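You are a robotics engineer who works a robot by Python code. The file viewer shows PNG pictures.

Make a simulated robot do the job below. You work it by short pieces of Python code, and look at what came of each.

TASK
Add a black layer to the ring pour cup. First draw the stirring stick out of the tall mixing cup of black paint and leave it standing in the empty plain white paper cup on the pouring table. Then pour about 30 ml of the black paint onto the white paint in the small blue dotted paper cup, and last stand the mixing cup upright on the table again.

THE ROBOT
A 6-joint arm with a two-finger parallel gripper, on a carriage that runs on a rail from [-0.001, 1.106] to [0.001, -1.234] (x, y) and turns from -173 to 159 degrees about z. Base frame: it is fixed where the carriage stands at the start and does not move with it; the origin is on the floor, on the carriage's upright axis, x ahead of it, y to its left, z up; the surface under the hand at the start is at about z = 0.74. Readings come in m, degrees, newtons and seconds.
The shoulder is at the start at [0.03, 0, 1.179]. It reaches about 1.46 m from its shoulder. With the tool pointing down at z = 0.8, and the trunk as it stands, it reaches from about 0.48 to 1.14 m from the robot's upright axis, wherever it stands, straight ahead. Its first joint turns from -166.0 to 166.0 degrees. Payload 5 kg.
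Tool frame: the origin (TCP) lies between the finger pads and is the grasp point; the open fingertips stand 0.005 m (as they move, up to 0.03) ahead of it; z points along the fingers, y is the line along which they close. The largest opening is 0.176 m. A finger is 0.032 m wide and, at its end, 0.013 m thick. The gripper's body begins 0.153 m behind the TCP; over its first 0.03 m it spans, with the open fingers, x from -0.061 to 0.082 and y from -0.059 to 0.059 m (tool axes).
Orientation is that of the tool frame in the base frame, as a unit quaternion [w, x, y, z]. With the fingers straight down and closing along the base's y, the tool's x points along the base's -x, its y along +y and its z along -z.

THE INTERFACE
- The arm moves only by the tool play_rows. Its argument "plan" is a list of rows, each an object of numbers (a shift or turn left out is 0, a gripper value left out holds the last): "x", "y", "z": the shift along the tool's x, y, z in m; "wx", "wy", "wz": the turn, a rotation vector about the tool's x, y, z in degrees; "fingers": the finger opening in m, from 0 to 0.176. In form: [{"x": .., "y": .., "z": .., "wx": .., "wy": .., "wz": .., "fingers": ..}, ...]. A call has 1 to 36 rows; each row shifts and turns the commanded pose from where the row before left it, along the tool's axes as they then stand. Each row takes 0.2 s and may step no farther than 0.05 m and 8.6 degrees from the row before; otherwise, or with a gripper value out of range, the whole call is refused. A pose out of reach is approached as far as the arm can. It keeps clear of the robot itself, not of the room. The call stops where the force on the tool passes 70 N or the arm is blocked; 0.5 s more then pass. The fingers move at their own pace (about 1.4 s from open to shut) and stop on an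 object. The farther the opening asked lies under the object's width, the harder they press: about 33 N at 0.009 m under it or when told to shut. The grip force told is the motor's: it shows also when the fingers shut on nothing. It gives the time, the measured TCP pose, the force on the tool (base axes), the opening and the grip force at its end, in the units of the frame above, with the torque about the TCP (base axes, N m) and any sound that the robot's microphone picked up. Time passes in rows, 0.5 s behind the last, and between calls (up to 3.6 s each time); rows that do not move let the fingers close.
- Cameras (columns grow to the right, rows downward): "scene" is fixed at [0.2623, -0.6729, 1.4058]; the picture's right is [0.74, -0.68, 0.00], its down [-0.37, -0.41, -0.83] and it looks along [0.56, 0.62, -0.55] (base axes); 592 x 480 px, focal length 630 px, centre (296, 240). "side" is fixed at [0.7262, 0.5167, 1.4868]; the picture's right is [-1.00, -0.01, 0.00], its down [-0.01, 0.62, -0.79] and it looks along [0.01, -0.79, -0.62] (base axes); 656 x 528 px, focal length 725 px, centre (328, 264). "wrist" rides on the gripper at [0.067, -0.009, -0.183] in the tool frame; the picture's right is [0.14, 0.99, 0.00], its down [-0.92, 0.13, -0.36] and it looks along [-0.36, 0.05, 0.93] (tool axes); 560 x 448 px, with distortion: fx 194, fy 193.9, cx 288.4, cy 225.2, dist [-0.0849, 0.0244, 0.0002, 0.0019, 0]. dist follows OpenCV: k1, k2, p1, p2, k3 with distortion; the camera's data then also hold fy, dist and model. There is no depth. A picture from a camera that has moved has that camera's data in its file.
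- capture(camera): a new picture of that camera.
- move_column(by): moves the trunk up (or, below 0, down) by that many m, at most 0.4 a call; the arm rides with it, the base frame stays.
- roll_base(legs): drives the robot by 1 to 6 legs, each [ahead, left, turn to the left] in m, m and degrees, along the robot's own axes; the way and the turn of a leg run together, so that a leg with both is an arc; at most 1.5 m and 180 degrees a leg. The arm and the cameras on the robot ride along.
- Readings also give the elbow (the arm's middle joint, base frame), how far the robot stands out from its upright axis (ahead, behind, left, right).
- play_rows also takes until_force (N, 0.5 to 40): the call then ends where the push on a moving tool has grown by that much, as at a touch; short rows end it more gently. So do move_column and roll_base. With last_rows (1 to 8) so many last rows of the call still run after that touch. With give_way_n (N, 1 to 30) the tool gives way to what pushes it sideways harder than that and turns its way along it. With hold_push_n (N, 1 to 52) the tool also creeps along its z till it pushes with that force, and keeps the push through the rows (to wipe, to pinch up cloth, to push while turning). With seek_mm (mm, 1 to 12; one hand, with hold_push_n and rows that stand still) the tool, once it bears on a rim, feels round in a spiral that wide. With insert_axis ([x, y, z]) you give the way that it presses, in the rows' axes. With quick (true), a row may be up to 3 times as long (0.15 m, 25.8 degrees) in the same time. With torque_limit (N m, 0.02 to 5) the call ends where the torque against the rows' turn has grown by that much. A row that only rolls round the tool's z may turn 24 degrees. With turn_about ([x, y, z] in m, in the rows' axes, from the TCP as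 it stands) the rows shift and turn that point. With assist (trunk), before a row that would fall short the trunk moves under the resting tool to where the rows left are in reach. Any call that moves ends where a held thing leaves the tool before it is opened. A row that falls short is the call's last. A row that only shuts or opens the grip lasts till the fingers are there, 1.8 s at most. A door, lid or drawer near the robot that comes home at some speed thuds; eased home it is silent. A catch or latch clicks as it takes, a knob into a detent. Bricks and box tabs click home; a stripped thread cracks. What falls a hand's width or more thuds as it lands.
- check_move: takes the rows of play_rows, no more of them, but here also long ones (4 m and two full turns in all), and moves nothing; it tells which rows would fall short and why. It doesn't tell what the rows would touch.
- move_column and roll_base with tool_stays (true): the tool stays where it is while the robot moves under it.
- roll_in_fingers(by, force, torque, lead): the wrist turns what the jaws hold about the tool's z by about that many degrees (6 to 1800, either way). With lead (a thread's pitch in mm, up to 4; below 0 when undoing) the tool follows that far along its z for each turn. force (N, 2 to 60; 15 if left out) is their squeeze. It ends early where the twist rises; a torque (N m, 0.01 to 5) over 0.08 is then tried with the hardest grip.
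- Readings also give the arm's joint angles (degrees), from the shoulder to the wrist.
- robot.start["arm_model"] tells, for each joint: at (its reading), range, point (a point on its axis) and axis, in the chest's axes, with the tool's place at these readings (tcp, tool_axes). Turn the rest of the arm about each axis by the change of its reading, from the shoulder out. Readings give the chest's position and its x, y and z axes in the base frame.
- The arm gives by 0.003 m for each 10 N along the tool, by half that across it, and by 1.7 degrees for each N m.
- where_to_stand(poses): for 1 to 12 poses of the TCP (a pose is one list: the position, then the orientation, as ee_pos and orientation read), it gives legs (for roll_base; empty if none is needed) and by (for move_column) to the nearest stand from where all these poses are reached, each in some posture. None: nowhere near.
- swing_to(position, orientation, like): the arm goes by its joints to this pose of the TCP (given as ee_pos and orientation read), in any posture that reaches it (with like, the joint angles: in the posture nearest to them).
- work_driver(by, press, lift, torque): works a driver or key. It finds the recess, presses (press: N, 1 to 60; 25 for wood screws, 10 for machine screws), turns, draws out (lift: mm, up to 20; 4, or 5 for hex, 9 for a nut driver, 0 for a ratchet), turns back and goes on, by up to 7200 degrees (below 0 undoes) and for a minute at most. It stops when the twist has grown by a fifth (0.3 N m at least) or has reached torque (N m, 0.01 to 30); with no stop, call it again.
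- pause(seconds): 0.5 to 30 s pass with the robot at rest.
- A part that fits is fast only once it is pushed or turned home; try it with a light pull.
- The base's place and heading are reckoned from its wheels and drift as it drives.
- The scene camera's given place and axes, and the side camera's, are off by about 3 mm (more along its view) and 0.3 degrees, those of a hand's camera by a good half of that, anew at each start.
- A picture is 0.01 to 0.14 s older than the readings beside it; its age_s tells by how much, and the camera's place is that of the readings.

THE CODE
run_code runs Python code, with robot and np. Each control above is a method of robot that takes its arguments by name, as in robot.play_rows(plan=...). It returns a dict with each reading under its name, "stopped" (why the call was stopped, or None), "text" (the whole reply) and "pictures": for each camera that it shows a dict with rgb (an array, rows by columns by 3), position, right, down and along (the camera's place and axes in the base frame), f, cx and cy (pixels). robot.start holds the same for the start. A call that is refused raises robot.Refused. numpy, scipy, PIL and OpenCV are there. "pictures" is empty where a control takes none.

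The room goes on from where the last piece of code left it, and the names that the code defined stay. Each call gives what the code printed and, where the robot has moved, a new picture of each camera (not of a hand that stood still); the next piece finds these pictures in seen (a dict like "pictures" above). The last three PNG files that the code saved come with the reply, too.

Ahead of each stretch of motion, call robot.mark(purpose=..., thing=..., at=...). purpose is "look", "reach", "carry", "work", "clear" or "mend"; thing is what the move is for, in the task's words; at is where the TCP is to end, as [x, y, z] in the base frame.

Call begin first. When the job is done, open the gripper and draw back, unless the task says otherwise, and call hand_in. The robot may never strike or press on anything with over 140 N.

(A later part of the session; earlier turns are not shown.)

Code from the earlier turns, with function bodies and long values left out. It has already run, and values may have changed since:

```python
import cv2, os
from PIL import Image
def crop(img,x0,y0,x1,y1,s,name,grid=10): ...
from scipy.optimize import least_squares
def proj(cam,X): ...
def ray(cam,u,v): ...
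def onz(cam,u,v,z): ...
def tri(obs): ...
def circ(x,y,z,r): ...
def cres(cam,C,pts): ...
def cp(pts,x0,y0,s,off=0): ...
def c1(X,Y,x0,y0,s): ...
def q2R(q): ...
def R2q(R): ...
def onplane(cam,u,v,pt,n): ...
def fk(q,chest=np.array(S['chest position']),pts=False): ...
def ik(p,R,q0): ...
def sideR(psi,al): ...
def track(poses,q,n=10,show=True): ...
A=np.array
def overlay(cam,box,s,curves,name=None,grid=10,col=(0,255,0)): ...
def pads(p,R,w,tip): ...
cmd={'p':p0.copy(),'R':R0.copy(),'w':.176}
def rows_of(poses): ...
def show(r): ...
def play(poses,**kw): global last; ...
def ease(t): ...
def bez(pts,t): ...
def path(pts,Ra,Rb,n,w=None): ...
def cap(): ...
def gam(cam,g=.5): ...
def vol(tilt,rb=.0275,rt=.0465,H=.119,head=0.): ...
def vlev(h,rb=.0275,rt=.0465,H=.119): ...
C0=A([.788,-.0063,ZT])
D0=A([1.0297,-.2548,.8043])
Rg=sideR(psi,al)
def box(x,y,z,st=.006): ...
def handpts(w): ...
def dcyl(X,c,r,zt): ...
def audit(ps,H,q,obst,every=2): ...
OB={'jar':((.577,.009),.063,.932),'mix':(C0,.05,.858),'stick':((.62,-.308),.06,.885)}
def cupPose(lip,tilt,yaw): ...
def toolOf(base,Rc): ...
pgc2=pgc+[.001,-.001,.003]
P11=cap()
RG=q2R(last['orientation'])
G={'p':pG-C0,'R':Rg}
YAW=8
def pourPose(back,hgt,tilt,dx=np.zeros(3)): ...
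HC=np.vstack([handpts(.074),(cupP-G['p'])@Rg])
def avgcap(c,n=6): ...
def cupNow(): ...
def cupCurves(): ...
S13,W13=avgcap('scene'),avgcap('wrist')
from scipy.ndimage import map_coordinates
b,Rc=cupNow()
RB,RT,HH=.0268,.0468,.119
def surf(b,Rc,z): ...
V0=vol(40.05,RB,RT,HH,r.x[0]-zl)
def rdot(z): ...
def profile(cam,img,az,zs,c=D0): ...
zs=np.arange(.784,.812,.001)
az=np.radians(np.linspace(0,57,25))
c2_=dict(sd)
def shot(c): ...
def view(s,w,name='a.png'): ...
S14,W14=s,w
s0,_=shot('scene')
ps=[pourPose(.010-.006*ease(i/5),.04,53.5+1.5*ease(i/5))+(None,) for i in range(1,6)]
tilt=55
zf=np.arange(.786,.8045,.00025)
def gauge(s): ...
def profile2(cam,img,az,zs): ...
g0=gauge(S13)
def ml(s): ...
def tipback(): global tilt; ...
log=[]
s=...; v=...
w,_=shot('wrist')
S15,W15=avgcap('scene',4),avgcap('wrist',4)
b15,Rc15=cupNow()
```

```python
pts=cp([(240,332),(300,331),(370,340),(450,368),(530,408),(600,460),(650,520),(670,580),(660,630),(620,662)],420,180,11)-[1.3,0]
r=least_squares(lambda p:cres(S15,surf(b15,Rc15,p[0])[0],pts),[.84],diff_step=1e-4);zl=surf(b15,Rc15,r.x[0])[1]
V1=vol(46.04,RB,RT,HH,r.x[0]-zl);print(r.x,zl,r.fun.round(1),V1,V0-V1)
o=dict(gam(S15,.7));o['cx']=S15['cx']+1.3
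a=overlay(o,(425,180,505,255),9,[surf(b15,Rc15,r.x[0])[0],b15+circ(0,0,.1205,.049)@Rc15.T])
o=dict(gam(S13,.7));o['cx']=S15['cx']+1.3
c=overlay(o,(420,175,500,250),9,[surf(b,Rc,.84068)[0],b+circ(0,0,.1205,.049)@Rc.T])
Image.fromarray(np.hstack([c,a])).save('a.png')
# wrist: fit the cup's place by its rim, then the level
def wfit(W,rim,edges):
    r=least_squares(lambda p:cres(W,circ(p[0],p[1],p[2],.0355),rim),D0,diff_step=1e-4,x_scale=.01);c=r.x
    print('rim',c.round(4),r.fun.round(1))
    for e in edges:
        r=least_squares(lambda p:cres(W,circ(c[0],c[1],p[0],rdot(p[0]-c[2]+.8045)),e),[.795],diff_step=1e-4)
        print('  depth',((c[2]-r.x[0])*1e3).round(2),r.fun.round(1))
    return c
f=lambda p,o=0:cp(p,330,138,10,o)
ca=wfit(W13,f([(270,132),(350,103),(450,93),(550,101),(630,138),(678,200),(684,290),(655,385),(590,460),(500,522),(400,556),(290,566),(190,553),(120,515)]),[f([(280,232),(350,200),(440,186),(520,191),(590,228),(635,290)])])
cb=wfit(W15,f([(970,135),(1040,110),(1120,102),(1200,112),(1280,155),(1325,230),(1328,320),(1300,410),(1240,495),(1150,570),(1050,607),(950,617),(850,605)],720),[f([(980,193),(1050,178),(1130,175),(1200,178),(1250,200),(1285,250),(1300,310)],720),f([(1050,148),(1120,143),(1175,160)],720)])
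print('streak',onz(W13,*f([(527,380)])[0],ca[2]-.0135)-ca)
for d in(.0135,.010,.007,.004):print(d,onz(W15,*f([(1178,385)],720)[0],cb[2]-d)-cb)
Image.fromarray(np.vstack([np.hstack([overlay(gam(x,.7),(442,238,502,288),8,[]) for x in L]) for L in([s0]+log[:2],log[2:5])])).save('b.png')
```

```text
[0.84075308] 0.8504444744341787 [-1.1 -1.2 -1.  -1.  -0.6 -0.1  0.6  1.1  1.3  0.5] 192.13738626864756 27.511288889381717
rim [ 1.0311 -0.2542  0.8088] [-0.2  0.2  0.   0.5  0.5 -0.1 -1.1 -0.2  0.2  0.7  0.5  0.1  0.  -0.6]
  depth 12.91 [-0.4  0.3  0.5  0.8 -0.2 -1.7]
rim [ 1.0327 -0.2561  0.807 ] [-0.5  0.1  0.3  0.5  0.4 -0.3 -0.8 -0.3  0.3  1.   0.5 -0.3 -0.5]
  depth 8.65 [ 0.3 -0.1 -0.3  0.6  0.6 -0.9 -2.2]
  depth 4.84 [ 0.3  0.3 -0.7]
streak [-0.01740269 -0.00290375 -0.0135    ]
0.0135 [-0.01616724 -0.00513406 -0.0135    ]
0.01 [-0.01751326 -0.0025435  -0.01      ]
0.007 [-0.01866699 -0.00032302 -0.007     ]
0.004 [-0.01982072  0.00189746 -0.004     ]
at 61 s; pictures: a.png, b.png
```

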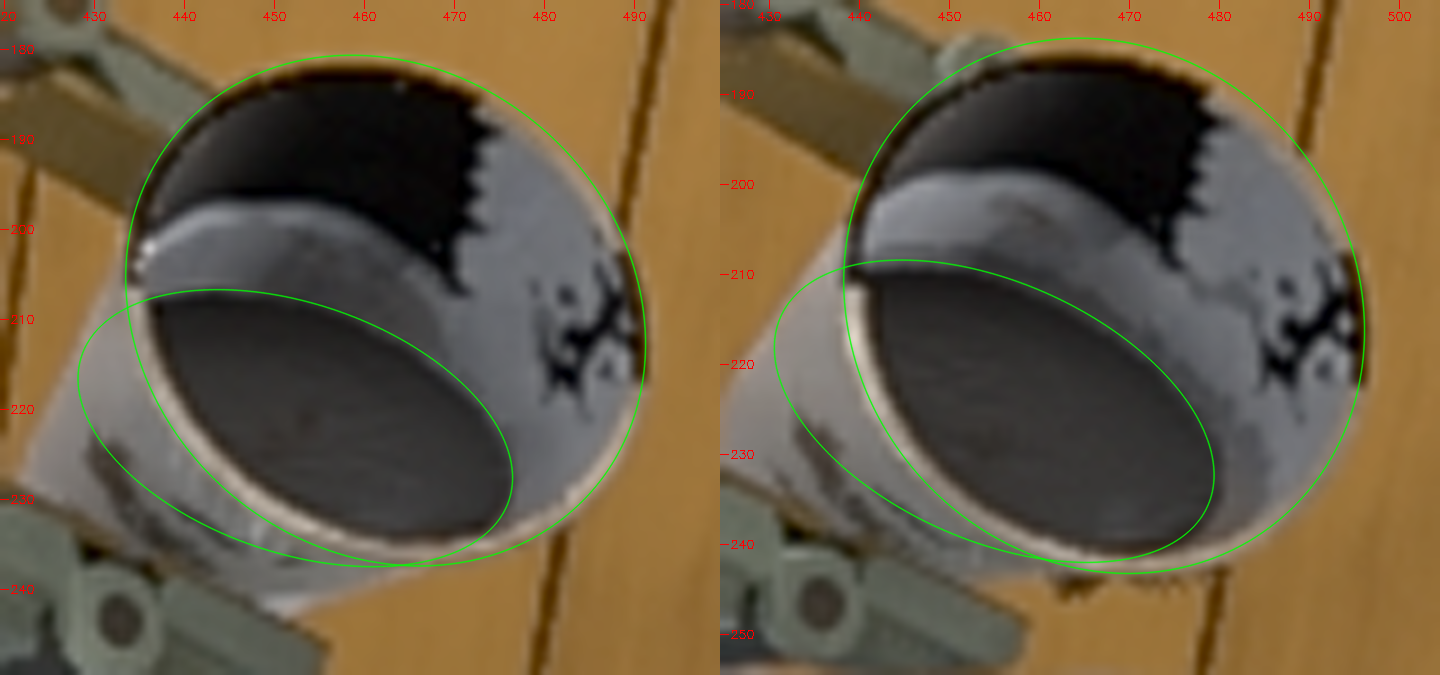

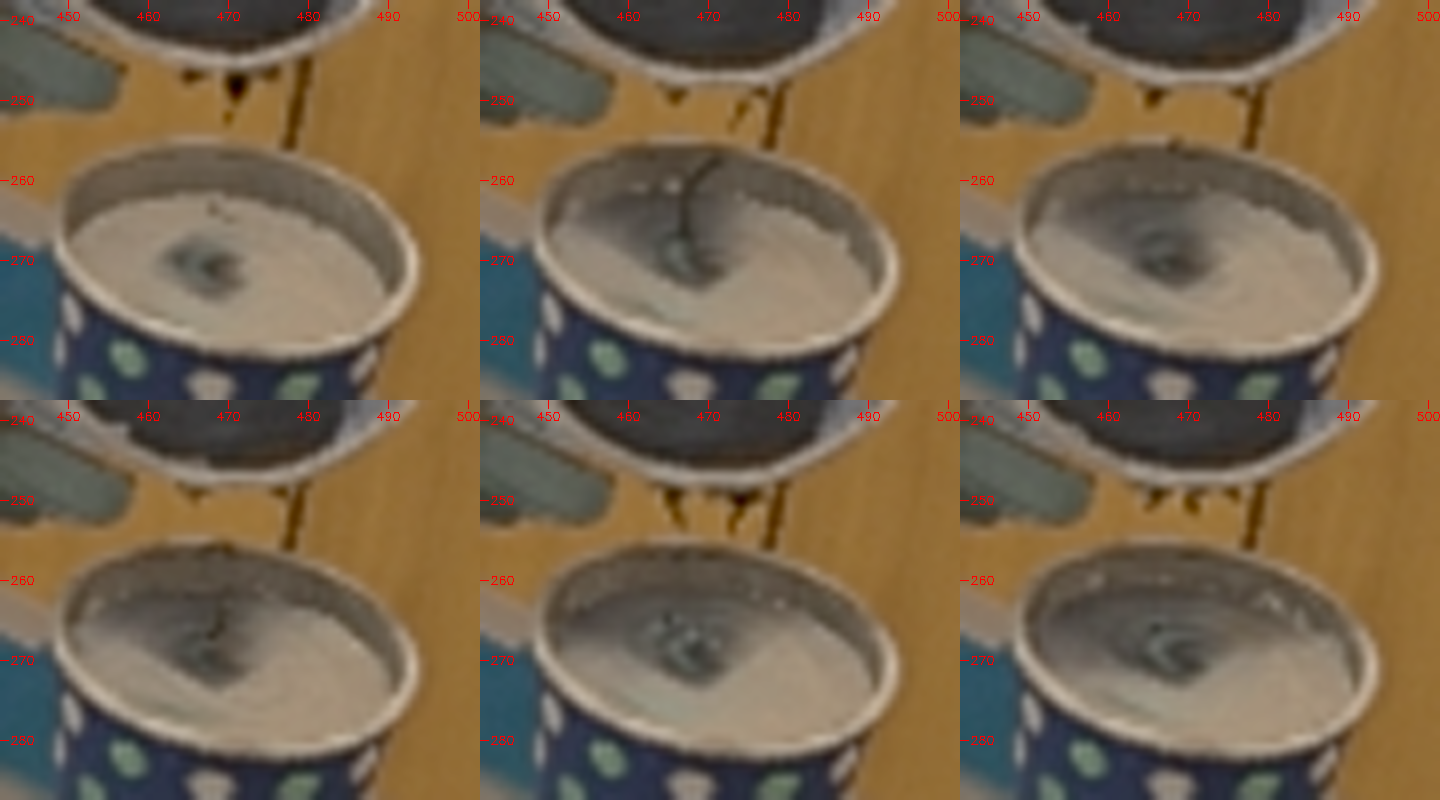

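```python
Image.fromarray(np.vstack([overlay(gam(x,.55),(235,125,365,175),9,[]) for x in(W13,W15,W14)])).save('a.png')
# unwrap the inner wall of the mixing cup from the scene camera, in the cup's own axes
def unwrap(s,b,Rc,dx=1.3):
    a=np.radians(np.arange(-120,110,.25));h=np.arange(.128,.02,-.00025)
    H,Aa=np.meshgrid(h,a,indexing='ij');r=RB+(RT-RB)*(H-.0025)/HH
    X=b+np.c_[(r*np.cos(Aa)).ravel(),(r*np.sin(Aa)).ravel(),H.ravel()]@Rc.T
    q=(proj(s,X)-.5+[dx,0]).astype(np.float32)
    im=cv2.remap(gam(s,.6)['rgb'],q[:,0].reshape(H.shape),q[:,1].reshape(H.shape),cv2.INTER_CUBIC)
    return im,X[:,2].reshape(H.shape)
ims=[]
for s_,b_,R_,t_ in((S13,b,Rc,40.05),(S15,b15,Rc15,46.04)):
    im,Z=unwrap(s_,b_,R_);zl=surf(b_,R_,.84)[1]
    hs=np.linspace(-.025,0,60);vs=[vol(t_,RB,RT,HH,h) for h in hs]
    for V,col in((220,(0,255,0)),(190,(255,0,0))):
        m=np.abs(Z-(zl+np.interp(V,vs,hs)))<.0001;m[:,np.arange(m.shape[1])%12>3]=False;im[m]=col
    ims.append(im)
Image.fromarray(np.vstack(ims)).save('b.png')
```

```text
at 61 s; pictures: a.png, b.png
```

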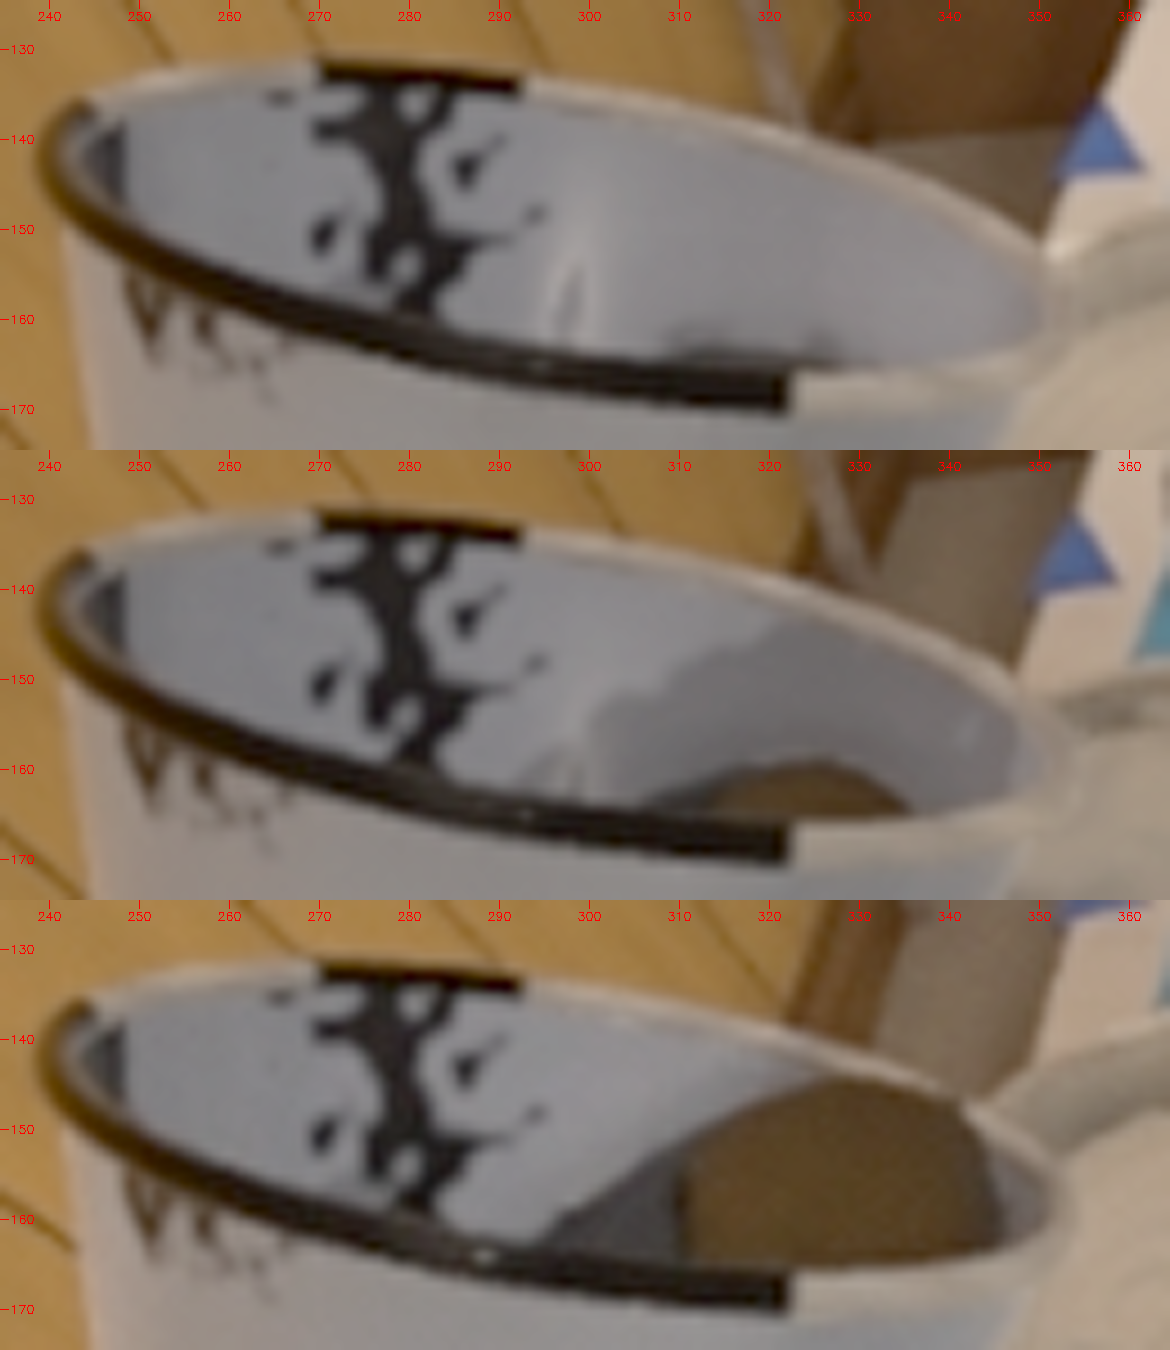

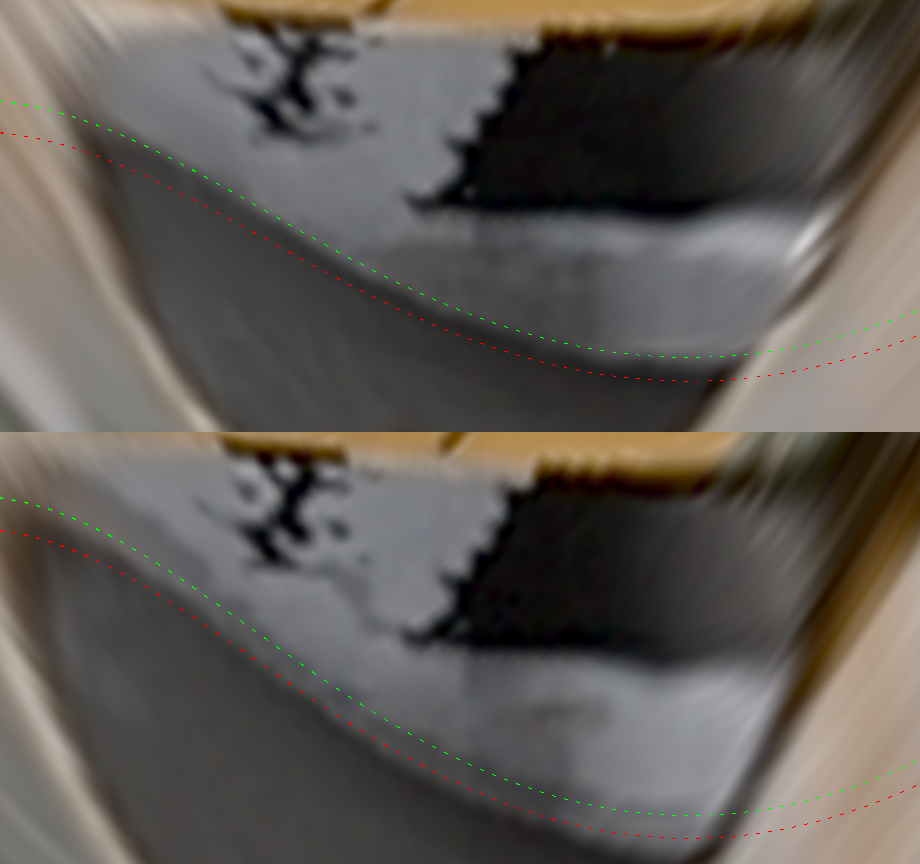

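```python
from scipy.optimize import minimize
from scipy.ndimage import gaussian_filter
def cupAt(p,q):
    Rc=q2R(q)@RG.T;return A(p)-Rc@G['p'],Rc
def wallX(b,Rc,a,h):
    H,Aa=np.meshgrid(h,np.radians(a),indexing='ij');r=RB+(RT-RB)*(H-.0025)/HH
    return b+np.c_[(r*np.cos(Aa)).ravel(),(r*np.sin(Aa)).ravel(),H.ravel()]@Rc.T,H.shape
def samp(s,q,sh): return map_coordinates(s['rgb'].astype(float).mean(2),[q[:,1]-.5,q[:,0]-.5],order=1).reshape(sh)
ar=np.arange(-66,75,1.);hr=np.arange(.116,.069,-.001)
X,sh=wallX(b,Rc,ar,hr);ref=samp(S13,proj(S13,X)+[1.3,0],sh)
def regist(s,b_,R_):
    X,sh=wallX(b_,R_,ar,hr);q=proj(s,X)
    r=minimize(lambda d:-np.corrcoef(samp(s,q+d,sh).ravel(),ref.ravel())[0,1],[1.3,.2],method='Nelder-Mead',options=dict(xatol=.01,initial_simplex=[[1.3,0],[2,0],[1.3,.7]]))
    return r.x,-r.fun
def mixvol(s,b_,R_,name=''):
    d,c=regist(s,b_,R_);t=np.degrees(np.arccos(R_[2,2]));zl=surf(b_,R_,.84)[1]
    hs=np.arange(-.022,.010,.0002);out=[]
    C=A([surf(b_,R_,zl+h)[0] for h in hs])
    for a0 in range(-75,60,15):
        idx=(np.arange(a0*4,(a0+15)*4,4))%1440
        X=C[:,idx];pr=gaussian_filter(samp(s,proj(s,X.reshape(-1,3))+d,X.shape[:2]).mean(1),3)
        g=np.gradient(pr);i=g.argmax();sl=slice(max(0,i-10),i+11);wt=np.clip(g[sl],0,None)**2
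        out.append(vol(t,RB,RT,HH,(hs[sl]*wt).sum()/wt.sum()))
    out=A(out);print(name,'tilt',round(t,1),d.round(2),round(c,3),out.round(0),'median',np.median(out).round(1),'mean',out.mean().round(1));return out
c14=cupAt([1.0705,-0.1687,0.8456],[0.085,-0.614,0.629,-0.469]);cl=cupAt([1.0683,-0.1733,0.8465],[0.095,-0.61,0.632,-0.468])
mixvol(S13,b,Rc,'before');mixvol(S14,*c14,'t45');mixvol(s0,*c14,'t48')
for i,x in enumerate(log):mixvol(x,*cl,f'log{i}')
mixvol(S15,b15,Rc15,'now');
```

```text
before tilt 40.1 [1.3 0. ] 1.0 [221. 352. 212. 212. 211. 215. 350. 216. 218.] median 216.5 mean 245.3
t45 tilt 53.6 [2.15 0.93] 0.954 [219. 208. 201. 204. 204. 208. 203. 204.  69.] median 204.1 mean 191.2
t48 tilt 53.6 [2.12 0.94] 0.956 [211. 205. 200. 199. 199. 202. 199. 196. 108.] median 199.4 mean 191.0
log0 tilt 54.9 [2.21 1.17] 0.934 [193. 193. 192. 192. 188. 189. 192. 207.  62.] median 192.2 mean 178.7
log1 tilt 54.9 [2.23 1.17] 0.932 [231. 234. 190. 191. 185. 187. 190. 204.  62.] median 190.1 mean 186.1
log2 tilt 54.9 [2.24 1.16] 0.934 [190. 235. 190. 189. 187. 185. 189. 204.  62.] median 189.2 mean 181.2
log3 tilt 54.9 [2.24 1.19] 0.934 [231. 234. 189. 191. 190. 188. 190. 204.  62.] median 190.1 mean 186.7
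log4 tilt 54.9 [2.23 1.19] 0.933 [190. 234. 184. 190. 190. 189. 189. 202.  62.] median 189.8 mean 181.1
now tilt 46.0 [1.58 0.77] 0.979 [204. 241. 193. 189. 189. 191. 192. 188. 191.] median 191.3 mean 197.6
at 61 s; pictures: none, as the robot has not moved
```

```python
def fastvol(s,b_,R_,d):
    t=np.degrees(np.arccos(R_[2,2]));zl=surf(b_,R_,.84)[1];hs=np.arange(-.007,.007,.0002);out=[]
    C=A([surf(b_,R_,zl+h)[0] for h in hs])
    for a0 in(-45,-30,-15,0):
        X=C[:,(np.arange(a0*4,(a0+15)*4,4))%1440];pr=gaussian_filter(samp(s,proj(s,X.reshape(-1,3))+d,X.shape[:2]).mean(1),3)
        g=np.gradient(pr);i=g.argmax();sl=slice(max(0,i-10),i+11);wt=np.clip(g[sl],0,None)**2
        out.append(vol(t,RB,RT,HH,(hs[sl]*wt).sum()/wt.sum()))
    return A(out)
print('test',fastvol(S14,*c14,A([2.15,.93])).round(0),fastvol(log[4],*cl,A([2.23,1.19])).round(0))
ps=[pourPose(.008-.006*ease(i/8),.046-.005*ease(i/8),46+11*ease(i/8))+(None,) for i in range(1,9)]
print([int(1e3*dcyl(p+HC@R.T,D0,.0372,.806)) for p,R,_ in ps])
robot.mark(purpose='work',thing='pour black paint into the small blue dotted paper cup',at=ps[-1][0].round(4).tolist())
r=play(ps);tilt=57;tS=r['time_s'];cl2=cupNow();log2=[];d=None
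try:
    while True:
        r=robot.pause(seconds=.6);s,_=shot('scene');w,_=shot('wrist')
        if d is None: d,_=regist(s,*cl2)
        v=fastvol(s,*cl2,d);dt=r['time_s']-tS;log2.append((dt,s,w));print(round(dt,1),v.round(0),np.median(v).round(1))
        if dt>6 or (dt>2.5 and np.median(v)<=174.5):break
finally:
    play([pourPose(.002+.004*ease(i/5),.041+.005*ease(i/5),57-11*ease(i/5))+(None,) for i in range(1,6)]);tilt=46
L=[log2[i] for i in np.linspace(0,len(log2)-1,3).round().astype(int)]
Image.fromarray(np.vstack([np.hstack([overlay(gam(x[1],.7),(442,238,502,298),8,[]) for x in L]),np.hstack([overlay(gam(x[2],.7),(320,130,400,220),6,[]) for x in L])])).save('b.png')
```

```text
test [201. 204. 204. 208.] [184. 190. 190. 189.]
[7, 8, 8, 9, 9, 9, 10, 10]
{'stopped': None, 'time_s': 63.5, 'ee_pos': [1.0661, -0.1762, 0.8511], 'orientation': [0.113, -0.605, 0.638, -0.463], 'ft_force': [0.1, -0.7, -3.0], 'ft_torque': [-0.01, -0.04, 0.02], 'grip_width': 0.0721, 'grasp_force': 11.0, 'joint angles': [1.8, 61.0, 0.0, 97.7, -137.2, 39.6, 43.0]}
err mm [-2.3  0.7 -1.1] deg [ 0.08 -0.07  0.27]
0.6 [180. 182. 183. 182.] 182.1
1.5 [178. 179. 176. 179.] 178.3
2.3 [180. 178. 175. 176.] 177.2
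3.0 [176. 180. 175. 177.] 176.4
3.8 [173. 178. 175. 174.] 174.5
4.5 [171. 173. 175. 175.] 173.6
{'stopped': None, 'time_s': 69.4, 'ee_pos': [1.0699, -0.1732, 0.8402], 'orientation': [-0.032, 0.633, -0.603, 0.485], 'ft_force': [-0.8, 0.5, -2.8], 'ft_torque': [-0.01, -0.04, -0.01], 'grip_width': 0.0721, 'grasp_force': 10.1, 'joint angles': [-0.6, 63.1, 0.0, 94.3, -125.6, 42.6, 25.8]}
err mm [-0.4  0.4 -0.7] deg [ 0.18 -0.1   0.16]
at 69 s; pictures: scene, wrist, side, b.png
```

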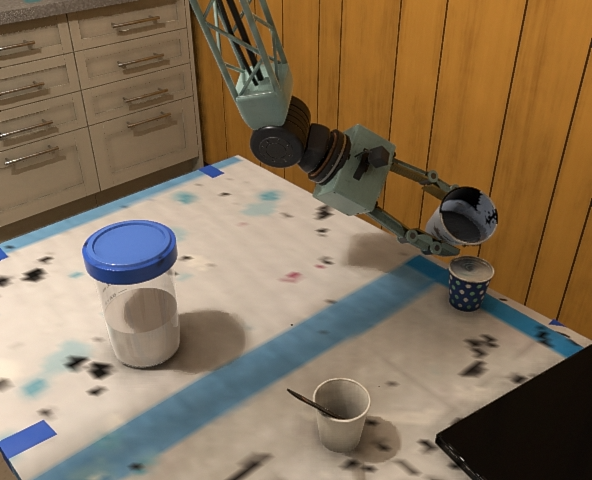

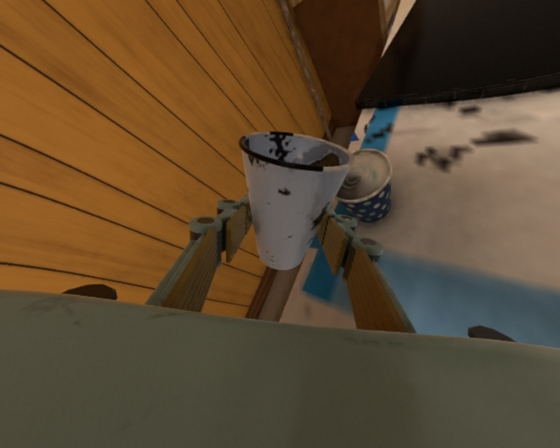

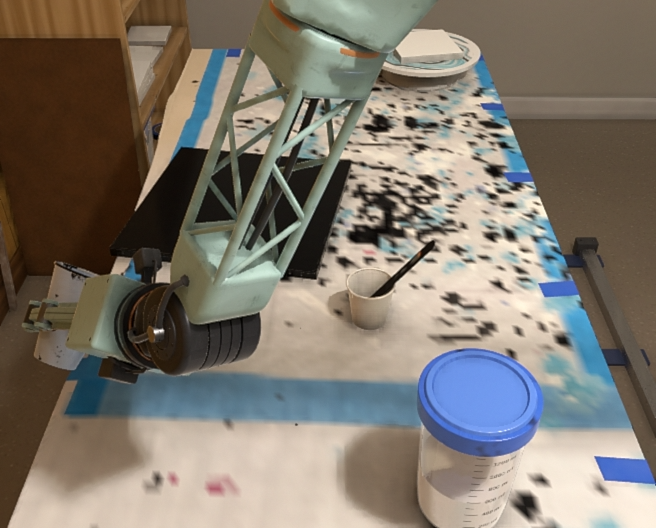

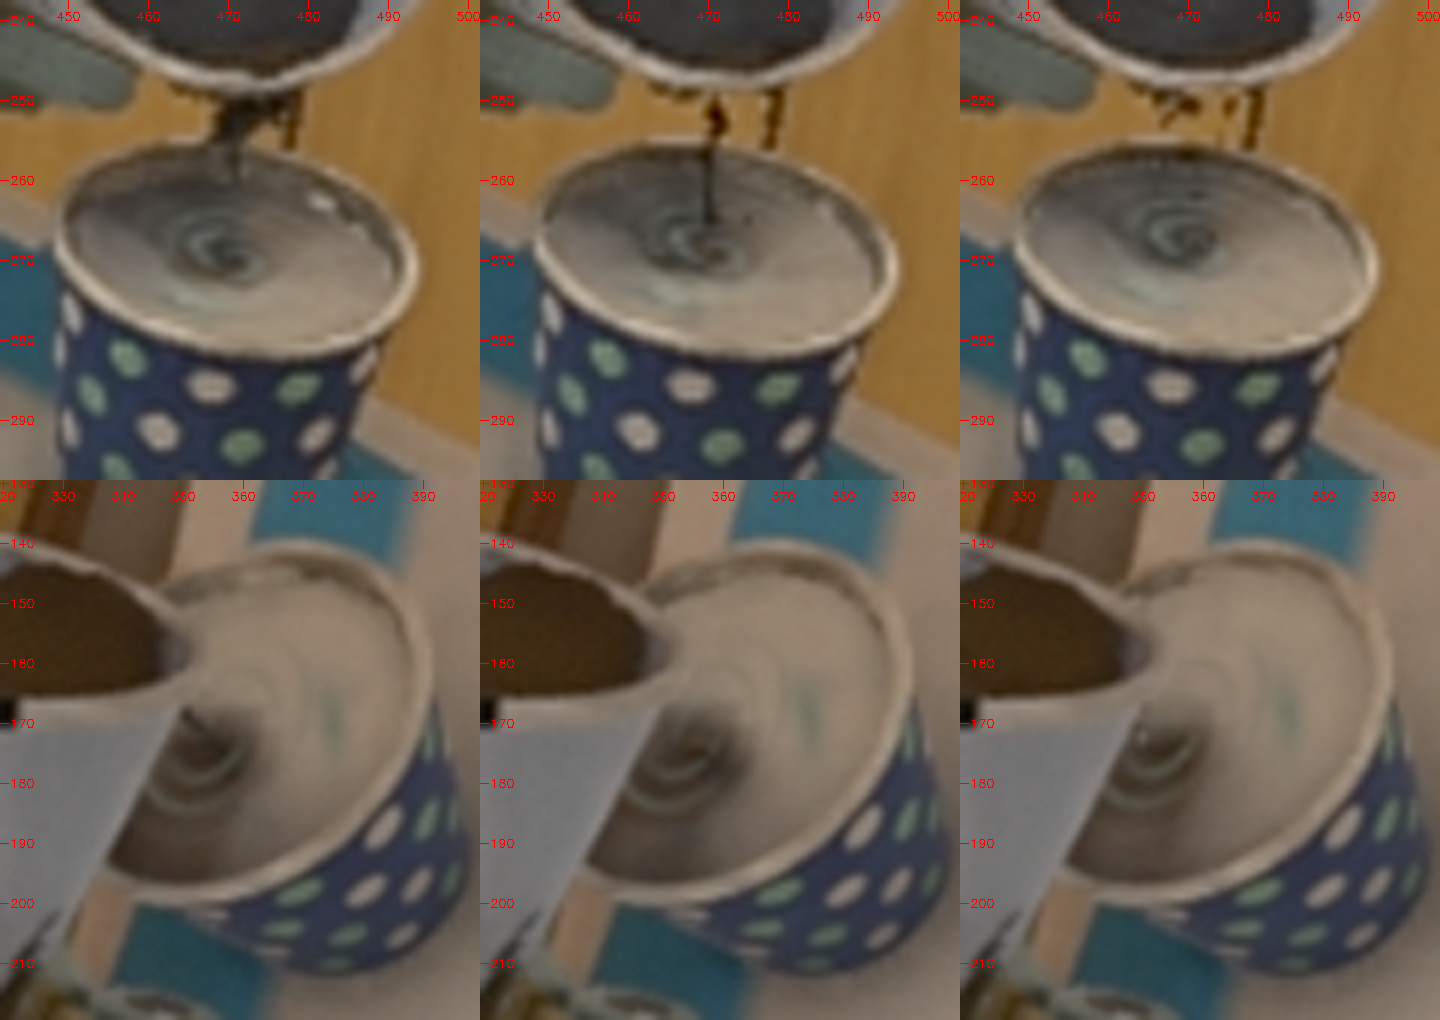

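```python
S16,W16=avgcap('scene',3),avgcap('wrist',3)
c16=cupNow();mixvol(S16,*c16,'after')
Image.fromarray(np.hstack([overlay(gam(x,.7),(435,230,505,320),10,[]) for x in(S15,S16)])).save('a.png')
Image.fromarray(np.hstack([overlay(gam(x,.7),(330,138,402,228),10,[]) for x in(W15,W16)])).save('b.png')
```

```text
after tilt 46.3 [1.54 1.27] 0.982 [181. 183. 180. 179. 184. 184. 184. 183. 190.] median 183.1 mean 183.2
at 73 s; pictures: a.png, b.png
```

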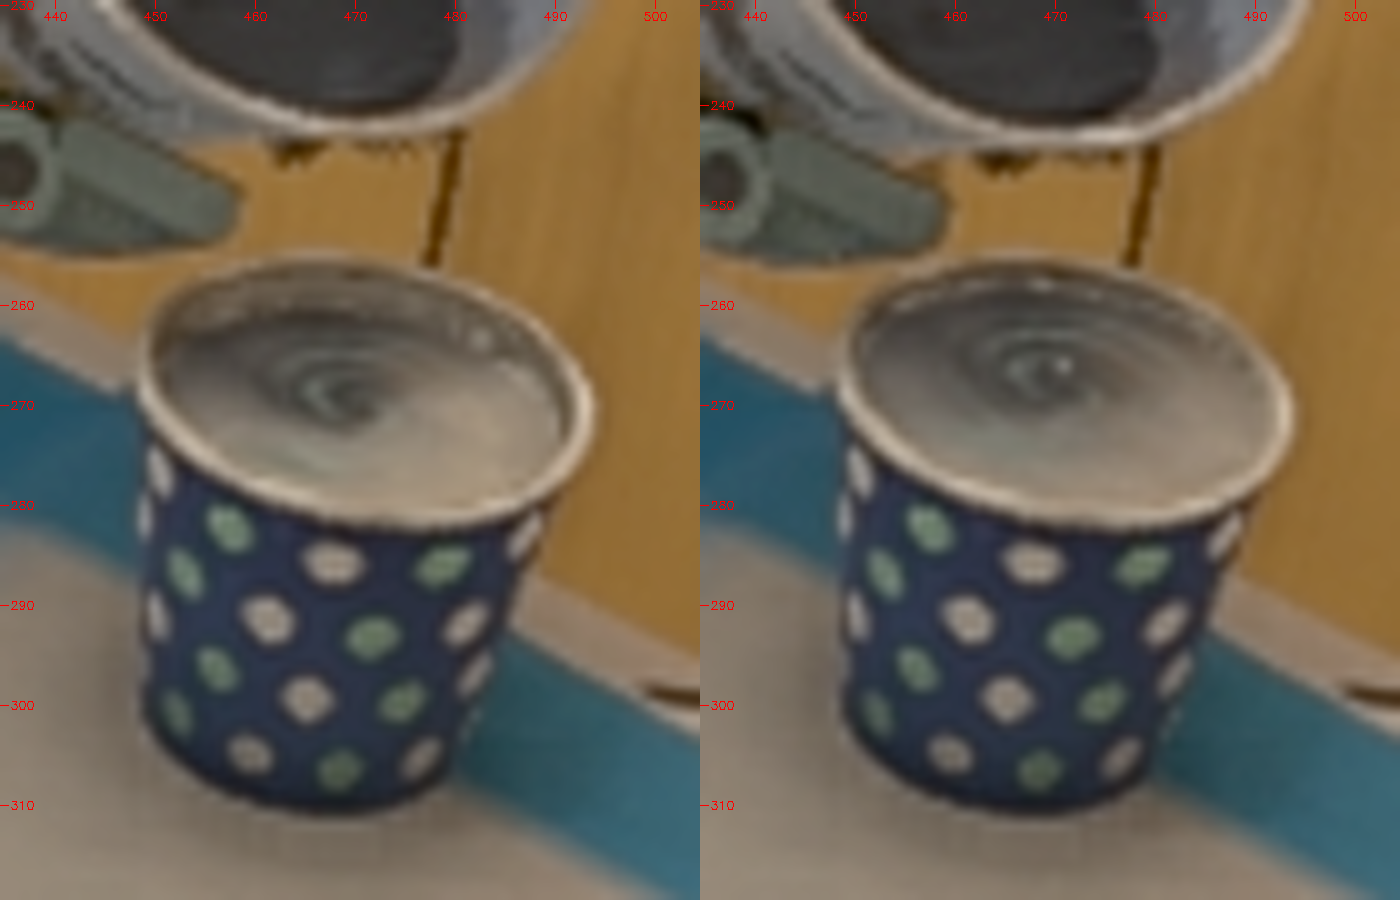

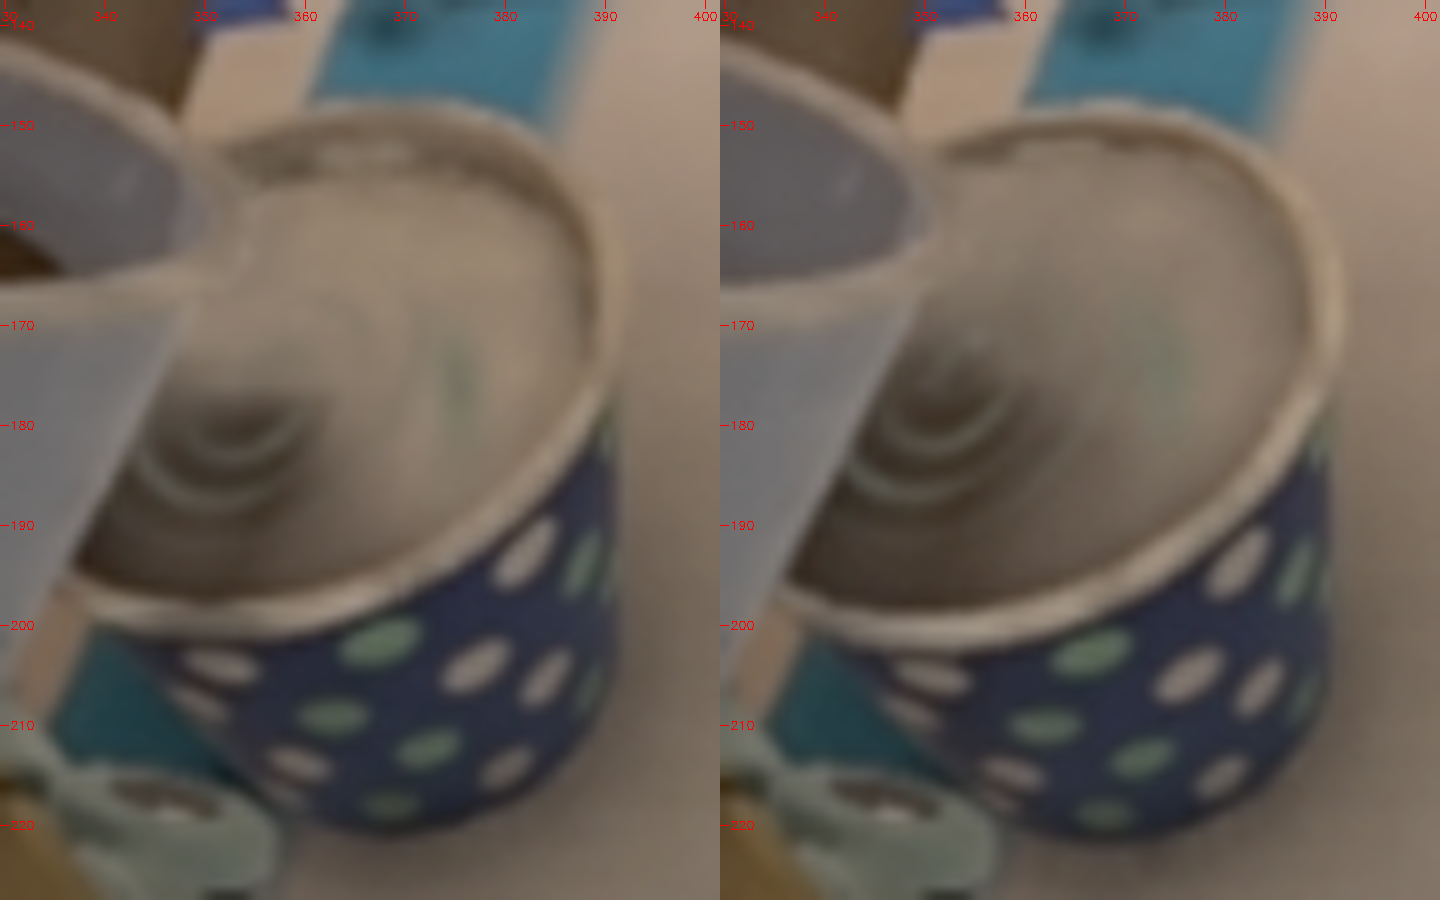

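```python
pdown=pgc2+[0,0,.010]
n=30;ps=[];pa=cmd['p']
for i in range(1,n+1):
    s=ease(i/n);a=1-ease(min(1,i/18))
    ps.append((bez([pa,pa+[.015,.075,.035],[.90,-.04,.85],pdown+[0,0,.06],pdown],s),toolOf(*cupPose(D0,46*a,YAW*(1-s)))[1],None))
audit(ps,HC,last['joint angles'],{'dot':(D0,.0372,.806),'jar':OB['jar']})
cl_=[dcyl(p+HC@R.T,D0,.0372,.806) for p,R,_ in ps];print(np.round(cl_[:10],4))
assert min(cl_)>=cl_[0]-.001
robot.mark(purpose='carry',thing='mixing cup of black paint',at=pgc2.round(4).tolist())
r=play(ps)
w,_=shot('wrist')
Image.fromarray(np.hstack([crop(x['rgb'],210,120,370,280,4,None) for x in(P11['wrist'],w)])).save('a.png')
```

```text
0 [ 1.07  -0.173  0.841] [  -1.   63.   94. -125.   43.   25.] {'dot': 6, 'jar': 142} tab 44
2 [ 1.071 -0.165  0.845] [  -2.   64.   93. -121.   44.   20.] {'dot': 11, 'jar': 150} tab 46
4 [ 1.069 -0.152  0.849] [  -4.   64.   92. -115.   47.   12.] {'dot': 24, 'jar': 163} tab 50
6 [ 1.059 -0.134  0.854] [  -6.   65.   91. -109.   51.    3.] {'dot': 41, 'jar': 176} tab 55
8 [ 1.038 -0.114  0.858] [  -9.   65.   91. -104.   56.   -4.] {'dot': 64, 'jar': 183} tab 59
10 [ 1.006 -0.092  0.859] [ -12.   66.   92. -100.   62.   -9.] {'dot': 94, 'jar': 180} tab 62
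12 [ 0.966 -0.071  0.858] [-15.  67.  95. -97.  67. -12.] {'dot': 122, 'jar': 167} tab 64
14 [ 0.922 -0.051  0.855] [-17.  67.  98. -95.  71. -13.] {'dot': 155, 'jar': 152} tab 63
16 [ 0.879 -0.034  0.85 ] [-20.  67. 101. -92.  74. -12.] {'dot': 190, 'jar': 131} tab 60
18 [ 0.843 -0.021  0.844] [-22.  67. 104. -90.  75.  -9.] {'dot': 221, 'jar': 106} tab 54
20 [ 0.816 -0.012  0.836] [-23.  68. 106. -89.  75.  -7.] {'dot': 244, 'jar': 85} tab 46
22 [ 0.799 -0.006  0.826] [-24.  68. 107. -88.  75.  -5.] {'dot': 257, 'jar': 71} tab 36
24 [ 0.79  -0.003  0.815] [-25.  69. 107. -87.  75.  -4.] {'dot': 263, 'jar': 64} tab 25
26 [ 0.787 -0.002  0.806] [-25.  70. 106. -86.  75.  -4.] {'dot': 265, 'jar': 62} tab 16
28 [ 0.787 -0.002  0.8  ] [-25.  71. 106. -86.  75.  -4.] {'dot': 264, 'jar': 62} tab 10
29 [ 0.787 -0.002  0.799] [-25.  71. 106. -86.  75.  -4.] {'dot': 264, 'jar': 62} tab 9
max step 0.024109310530986108 3.8332067932637695
[0.0064 0.0084 0.0119 0.0172 0.024  0.032  0.0414 0.0521 0.0647 0.0792]
{'stopped': None, 'time_s': 79.6, 'ee_pos': [0.7831, -0.0012, 0.7995], 'orientation': [0.34, 0.659, -0.443, 0.505], 'ft_force': [0.4, -0.6, -2.3], 'ft_torque': [0.03, 0.05, -0.03], 'grip_width': 0.0721, 'grasp_force': 10.0, 'joint angles': [-25.1, 70.5, 0.0, 106.1, -86.1, 75.1, -3.5]}
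err mm [-3.7  0.7  0.1] deg [0.03 0.05 0.15]
at 80 s; pictures: scene, wrist, side, a.png
```

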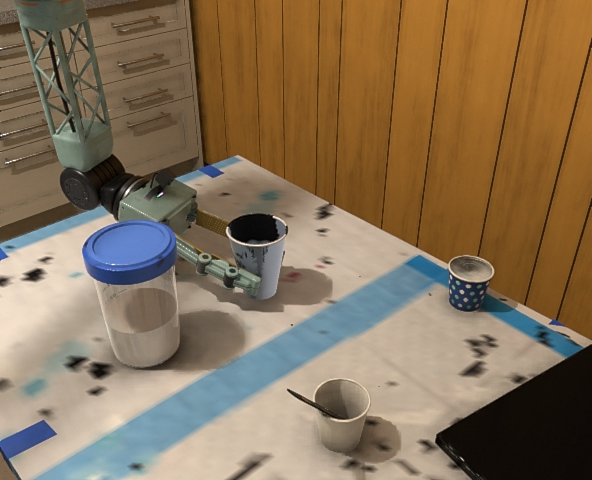

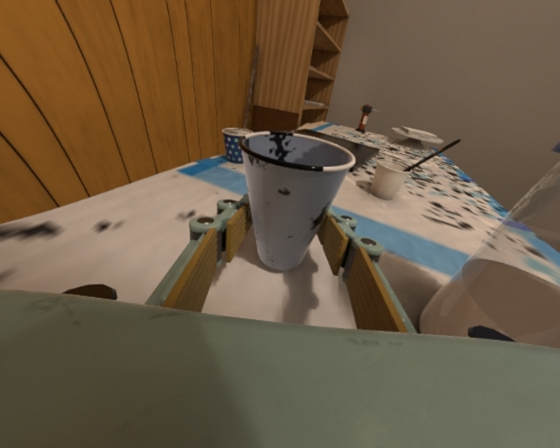

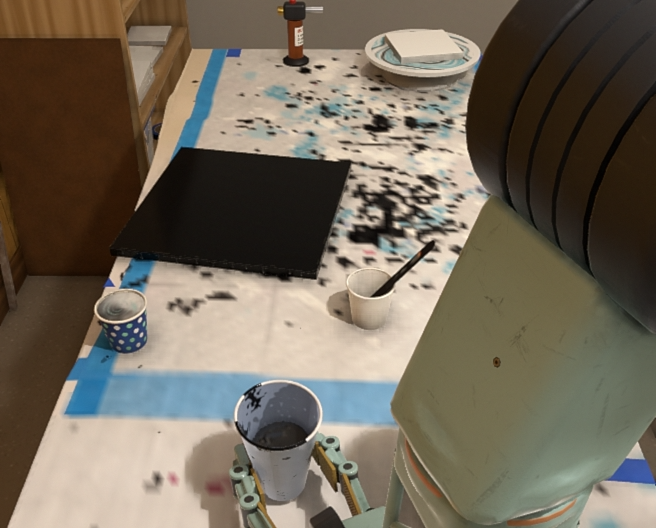

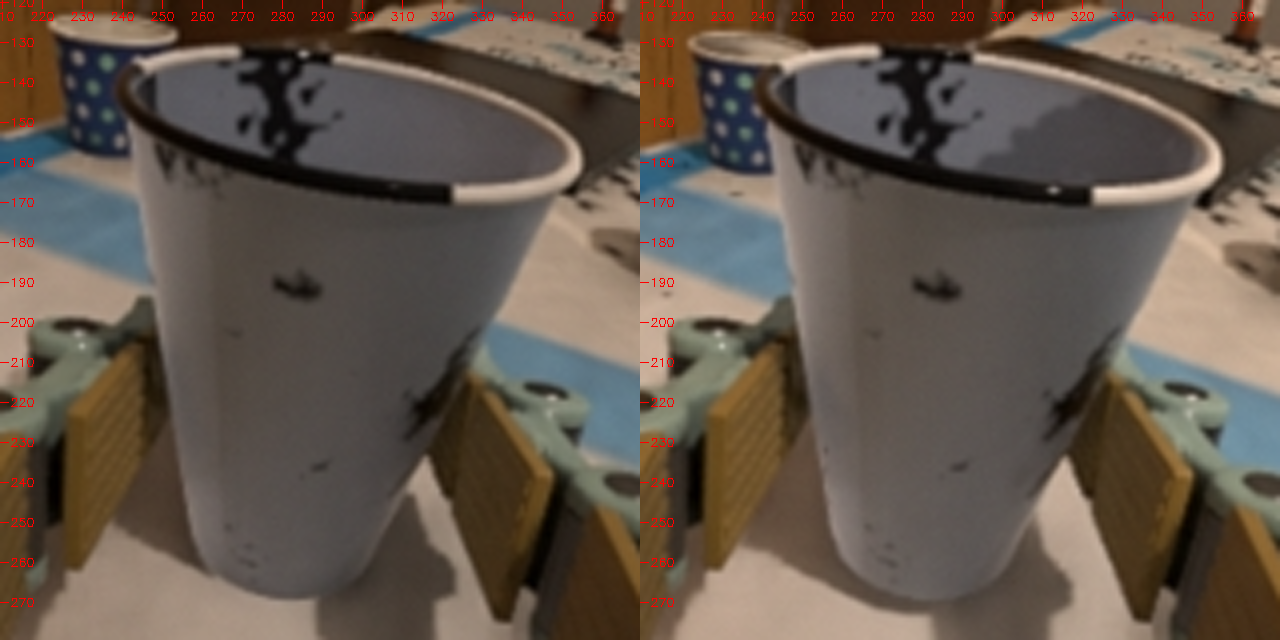

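```python
D17=avgcap('side',3);c17=cupNow()
cv=[circ(D0[0],D0[1],z,rdot(z))[720:] for z in(.7918,.8006)]
Image.fromarray(np.hstack([overlay(c2_,(85,283,155,373),7,cv),overlay(D17,(85,283,155,373),7,cv),overlay(D17,(85,283,155,373),7,[])])).save('a.png')
def upl(s,b_,R_):
    h=np.arange(.045,.13,.0002);X,sh=wallX(b_,R_,np.arange(-125,-75,1.),h);pr=gaussian_filter(samp(s,proj(s,X),sh).mean(1),2);g=np.gradient(pr)
    m=h<.085;i=g[m].argmax();sl=slice(i-10,i+11);lev=(h[sl]*g[sl]**2).sum()/(g[sl]**2).sum()
    j=pr.argmax();sl=slice(j-10,j+11);wt=pr[sl]-pr[sl].min();rim=(h[sl]*wt).sum()/wt.sum();return lev-rim+.1215-.0025
la=upl(P11['side'],C0,np.eye(3));lb=upl(D17,*c17);print(la,lb,vlev(la,RB,RT,HH)-vlev(lb,RB,RT,HH))
Image.fromarray(np.hstack([overlay(gam(P11['side'],.7),(225,375,335,470),6,[]),overlay(gam(D17,.7),(226,368,336,463),6,[])])).save('b.png')
```

```text
0.06601202037165083 0.059840210403127245 27.087673009951345
at 83 s; pictures: a.png, b.png
```

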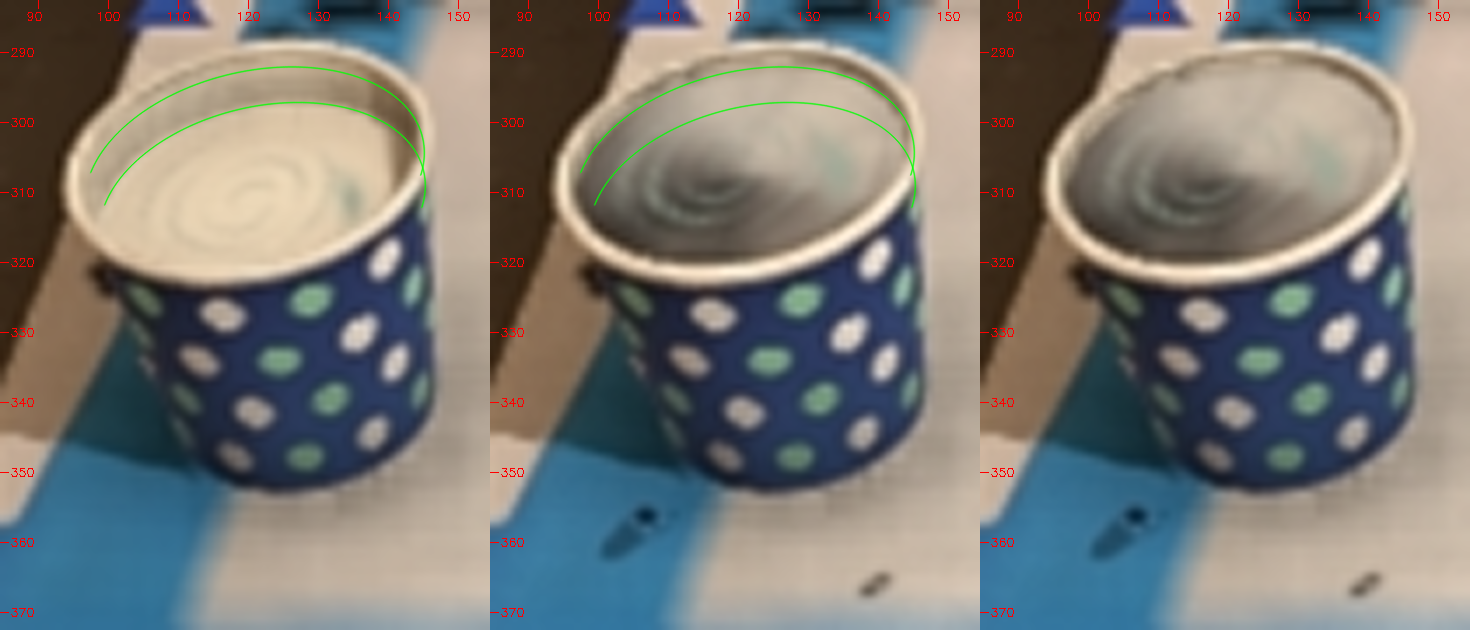

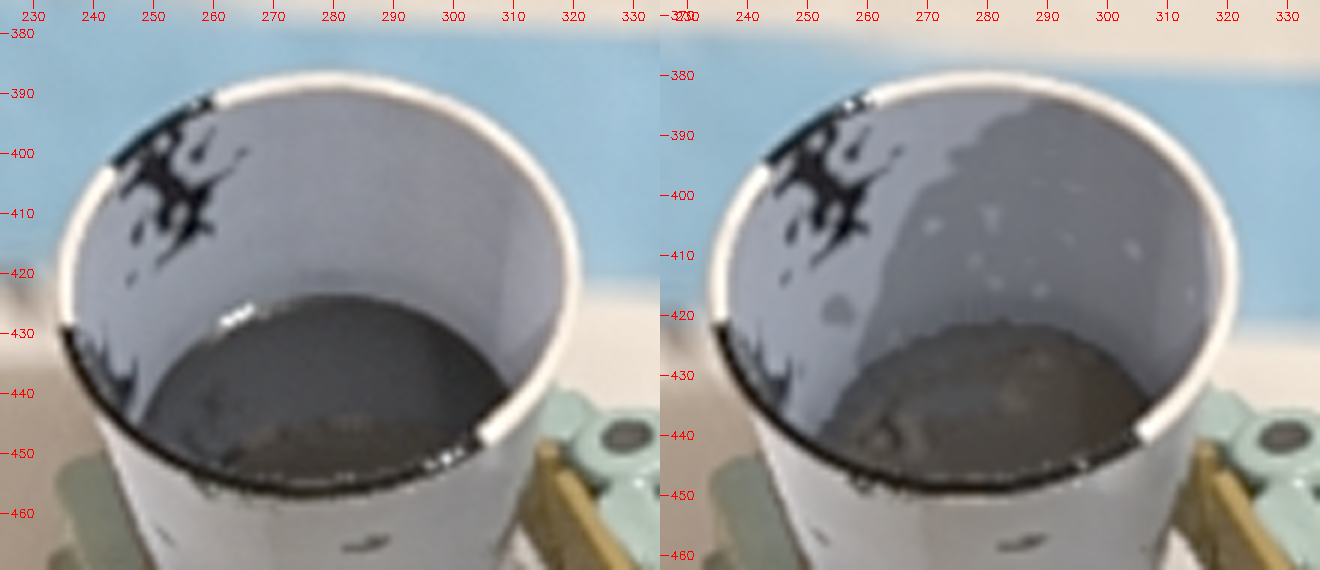

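```python
pd2=pgc2+[.001,0,-.001]
robot.mark(purpose='carry',thing='mixing cup of black paint',at=pd2.round(4).tolist())
r=play(path([cmd['p'],pd2],Rg,Rg,4),until_force=4);print(r['text'])
```

```text
{'stopped': None, 'time_s': 84.6, 'ee_pos': [0.7858, -0.0019, 0.7899], 'orientation': [0.341, 0.658, -0.443, 0.505], 'ft_force': [0.1, -0.8, -0.1], 'ft_torque': [0.02, 0.01, 0.01], 'grip_width': 0.0721, 'grasp_force': 10.6, 'joint angles': [-25.0, 71.6, 0.0, 105.2, -86.2, 75.2, -3.4]}
err mm [-2.   0.   1.5] deg [-0.09  0.05  0.04]
time_s: 84.6
ee_pos: [0.7858, -0.0019, 0.7899]
orientation: [0.341, 0.658, -0.443, 0.505]
ft_force: [0.1, -0.8, -0.1]
ft_torque: [0.02, 0.01, 0.01]
grip_width: 0.0721
grasp_force: 10.6
joint angles: [-25.0, 71.6, 0.0, 105.2, -86.2, 75.2, -3.4]
elbow: [0.6026, 0.2639, 1.34]
joints allow a turn about the tool's z of: [170.0, -170.0]
trunk travel left (down, up): [-0.146, 0.204]
robot x, y, heading: [-0.0008, -0.0009, 0.1]
stands out: [0.846, 0.247, 1.336, 1.464]
chest position: [0.0002, 0.0009, 1.1804]
chest axes: [[1.0, 0.0, -0.0001], [0.0, 1.0, 0.0], [0.0001, 0.0, 1.0]]
at 85 s; pictures: scene, wrist, side
```

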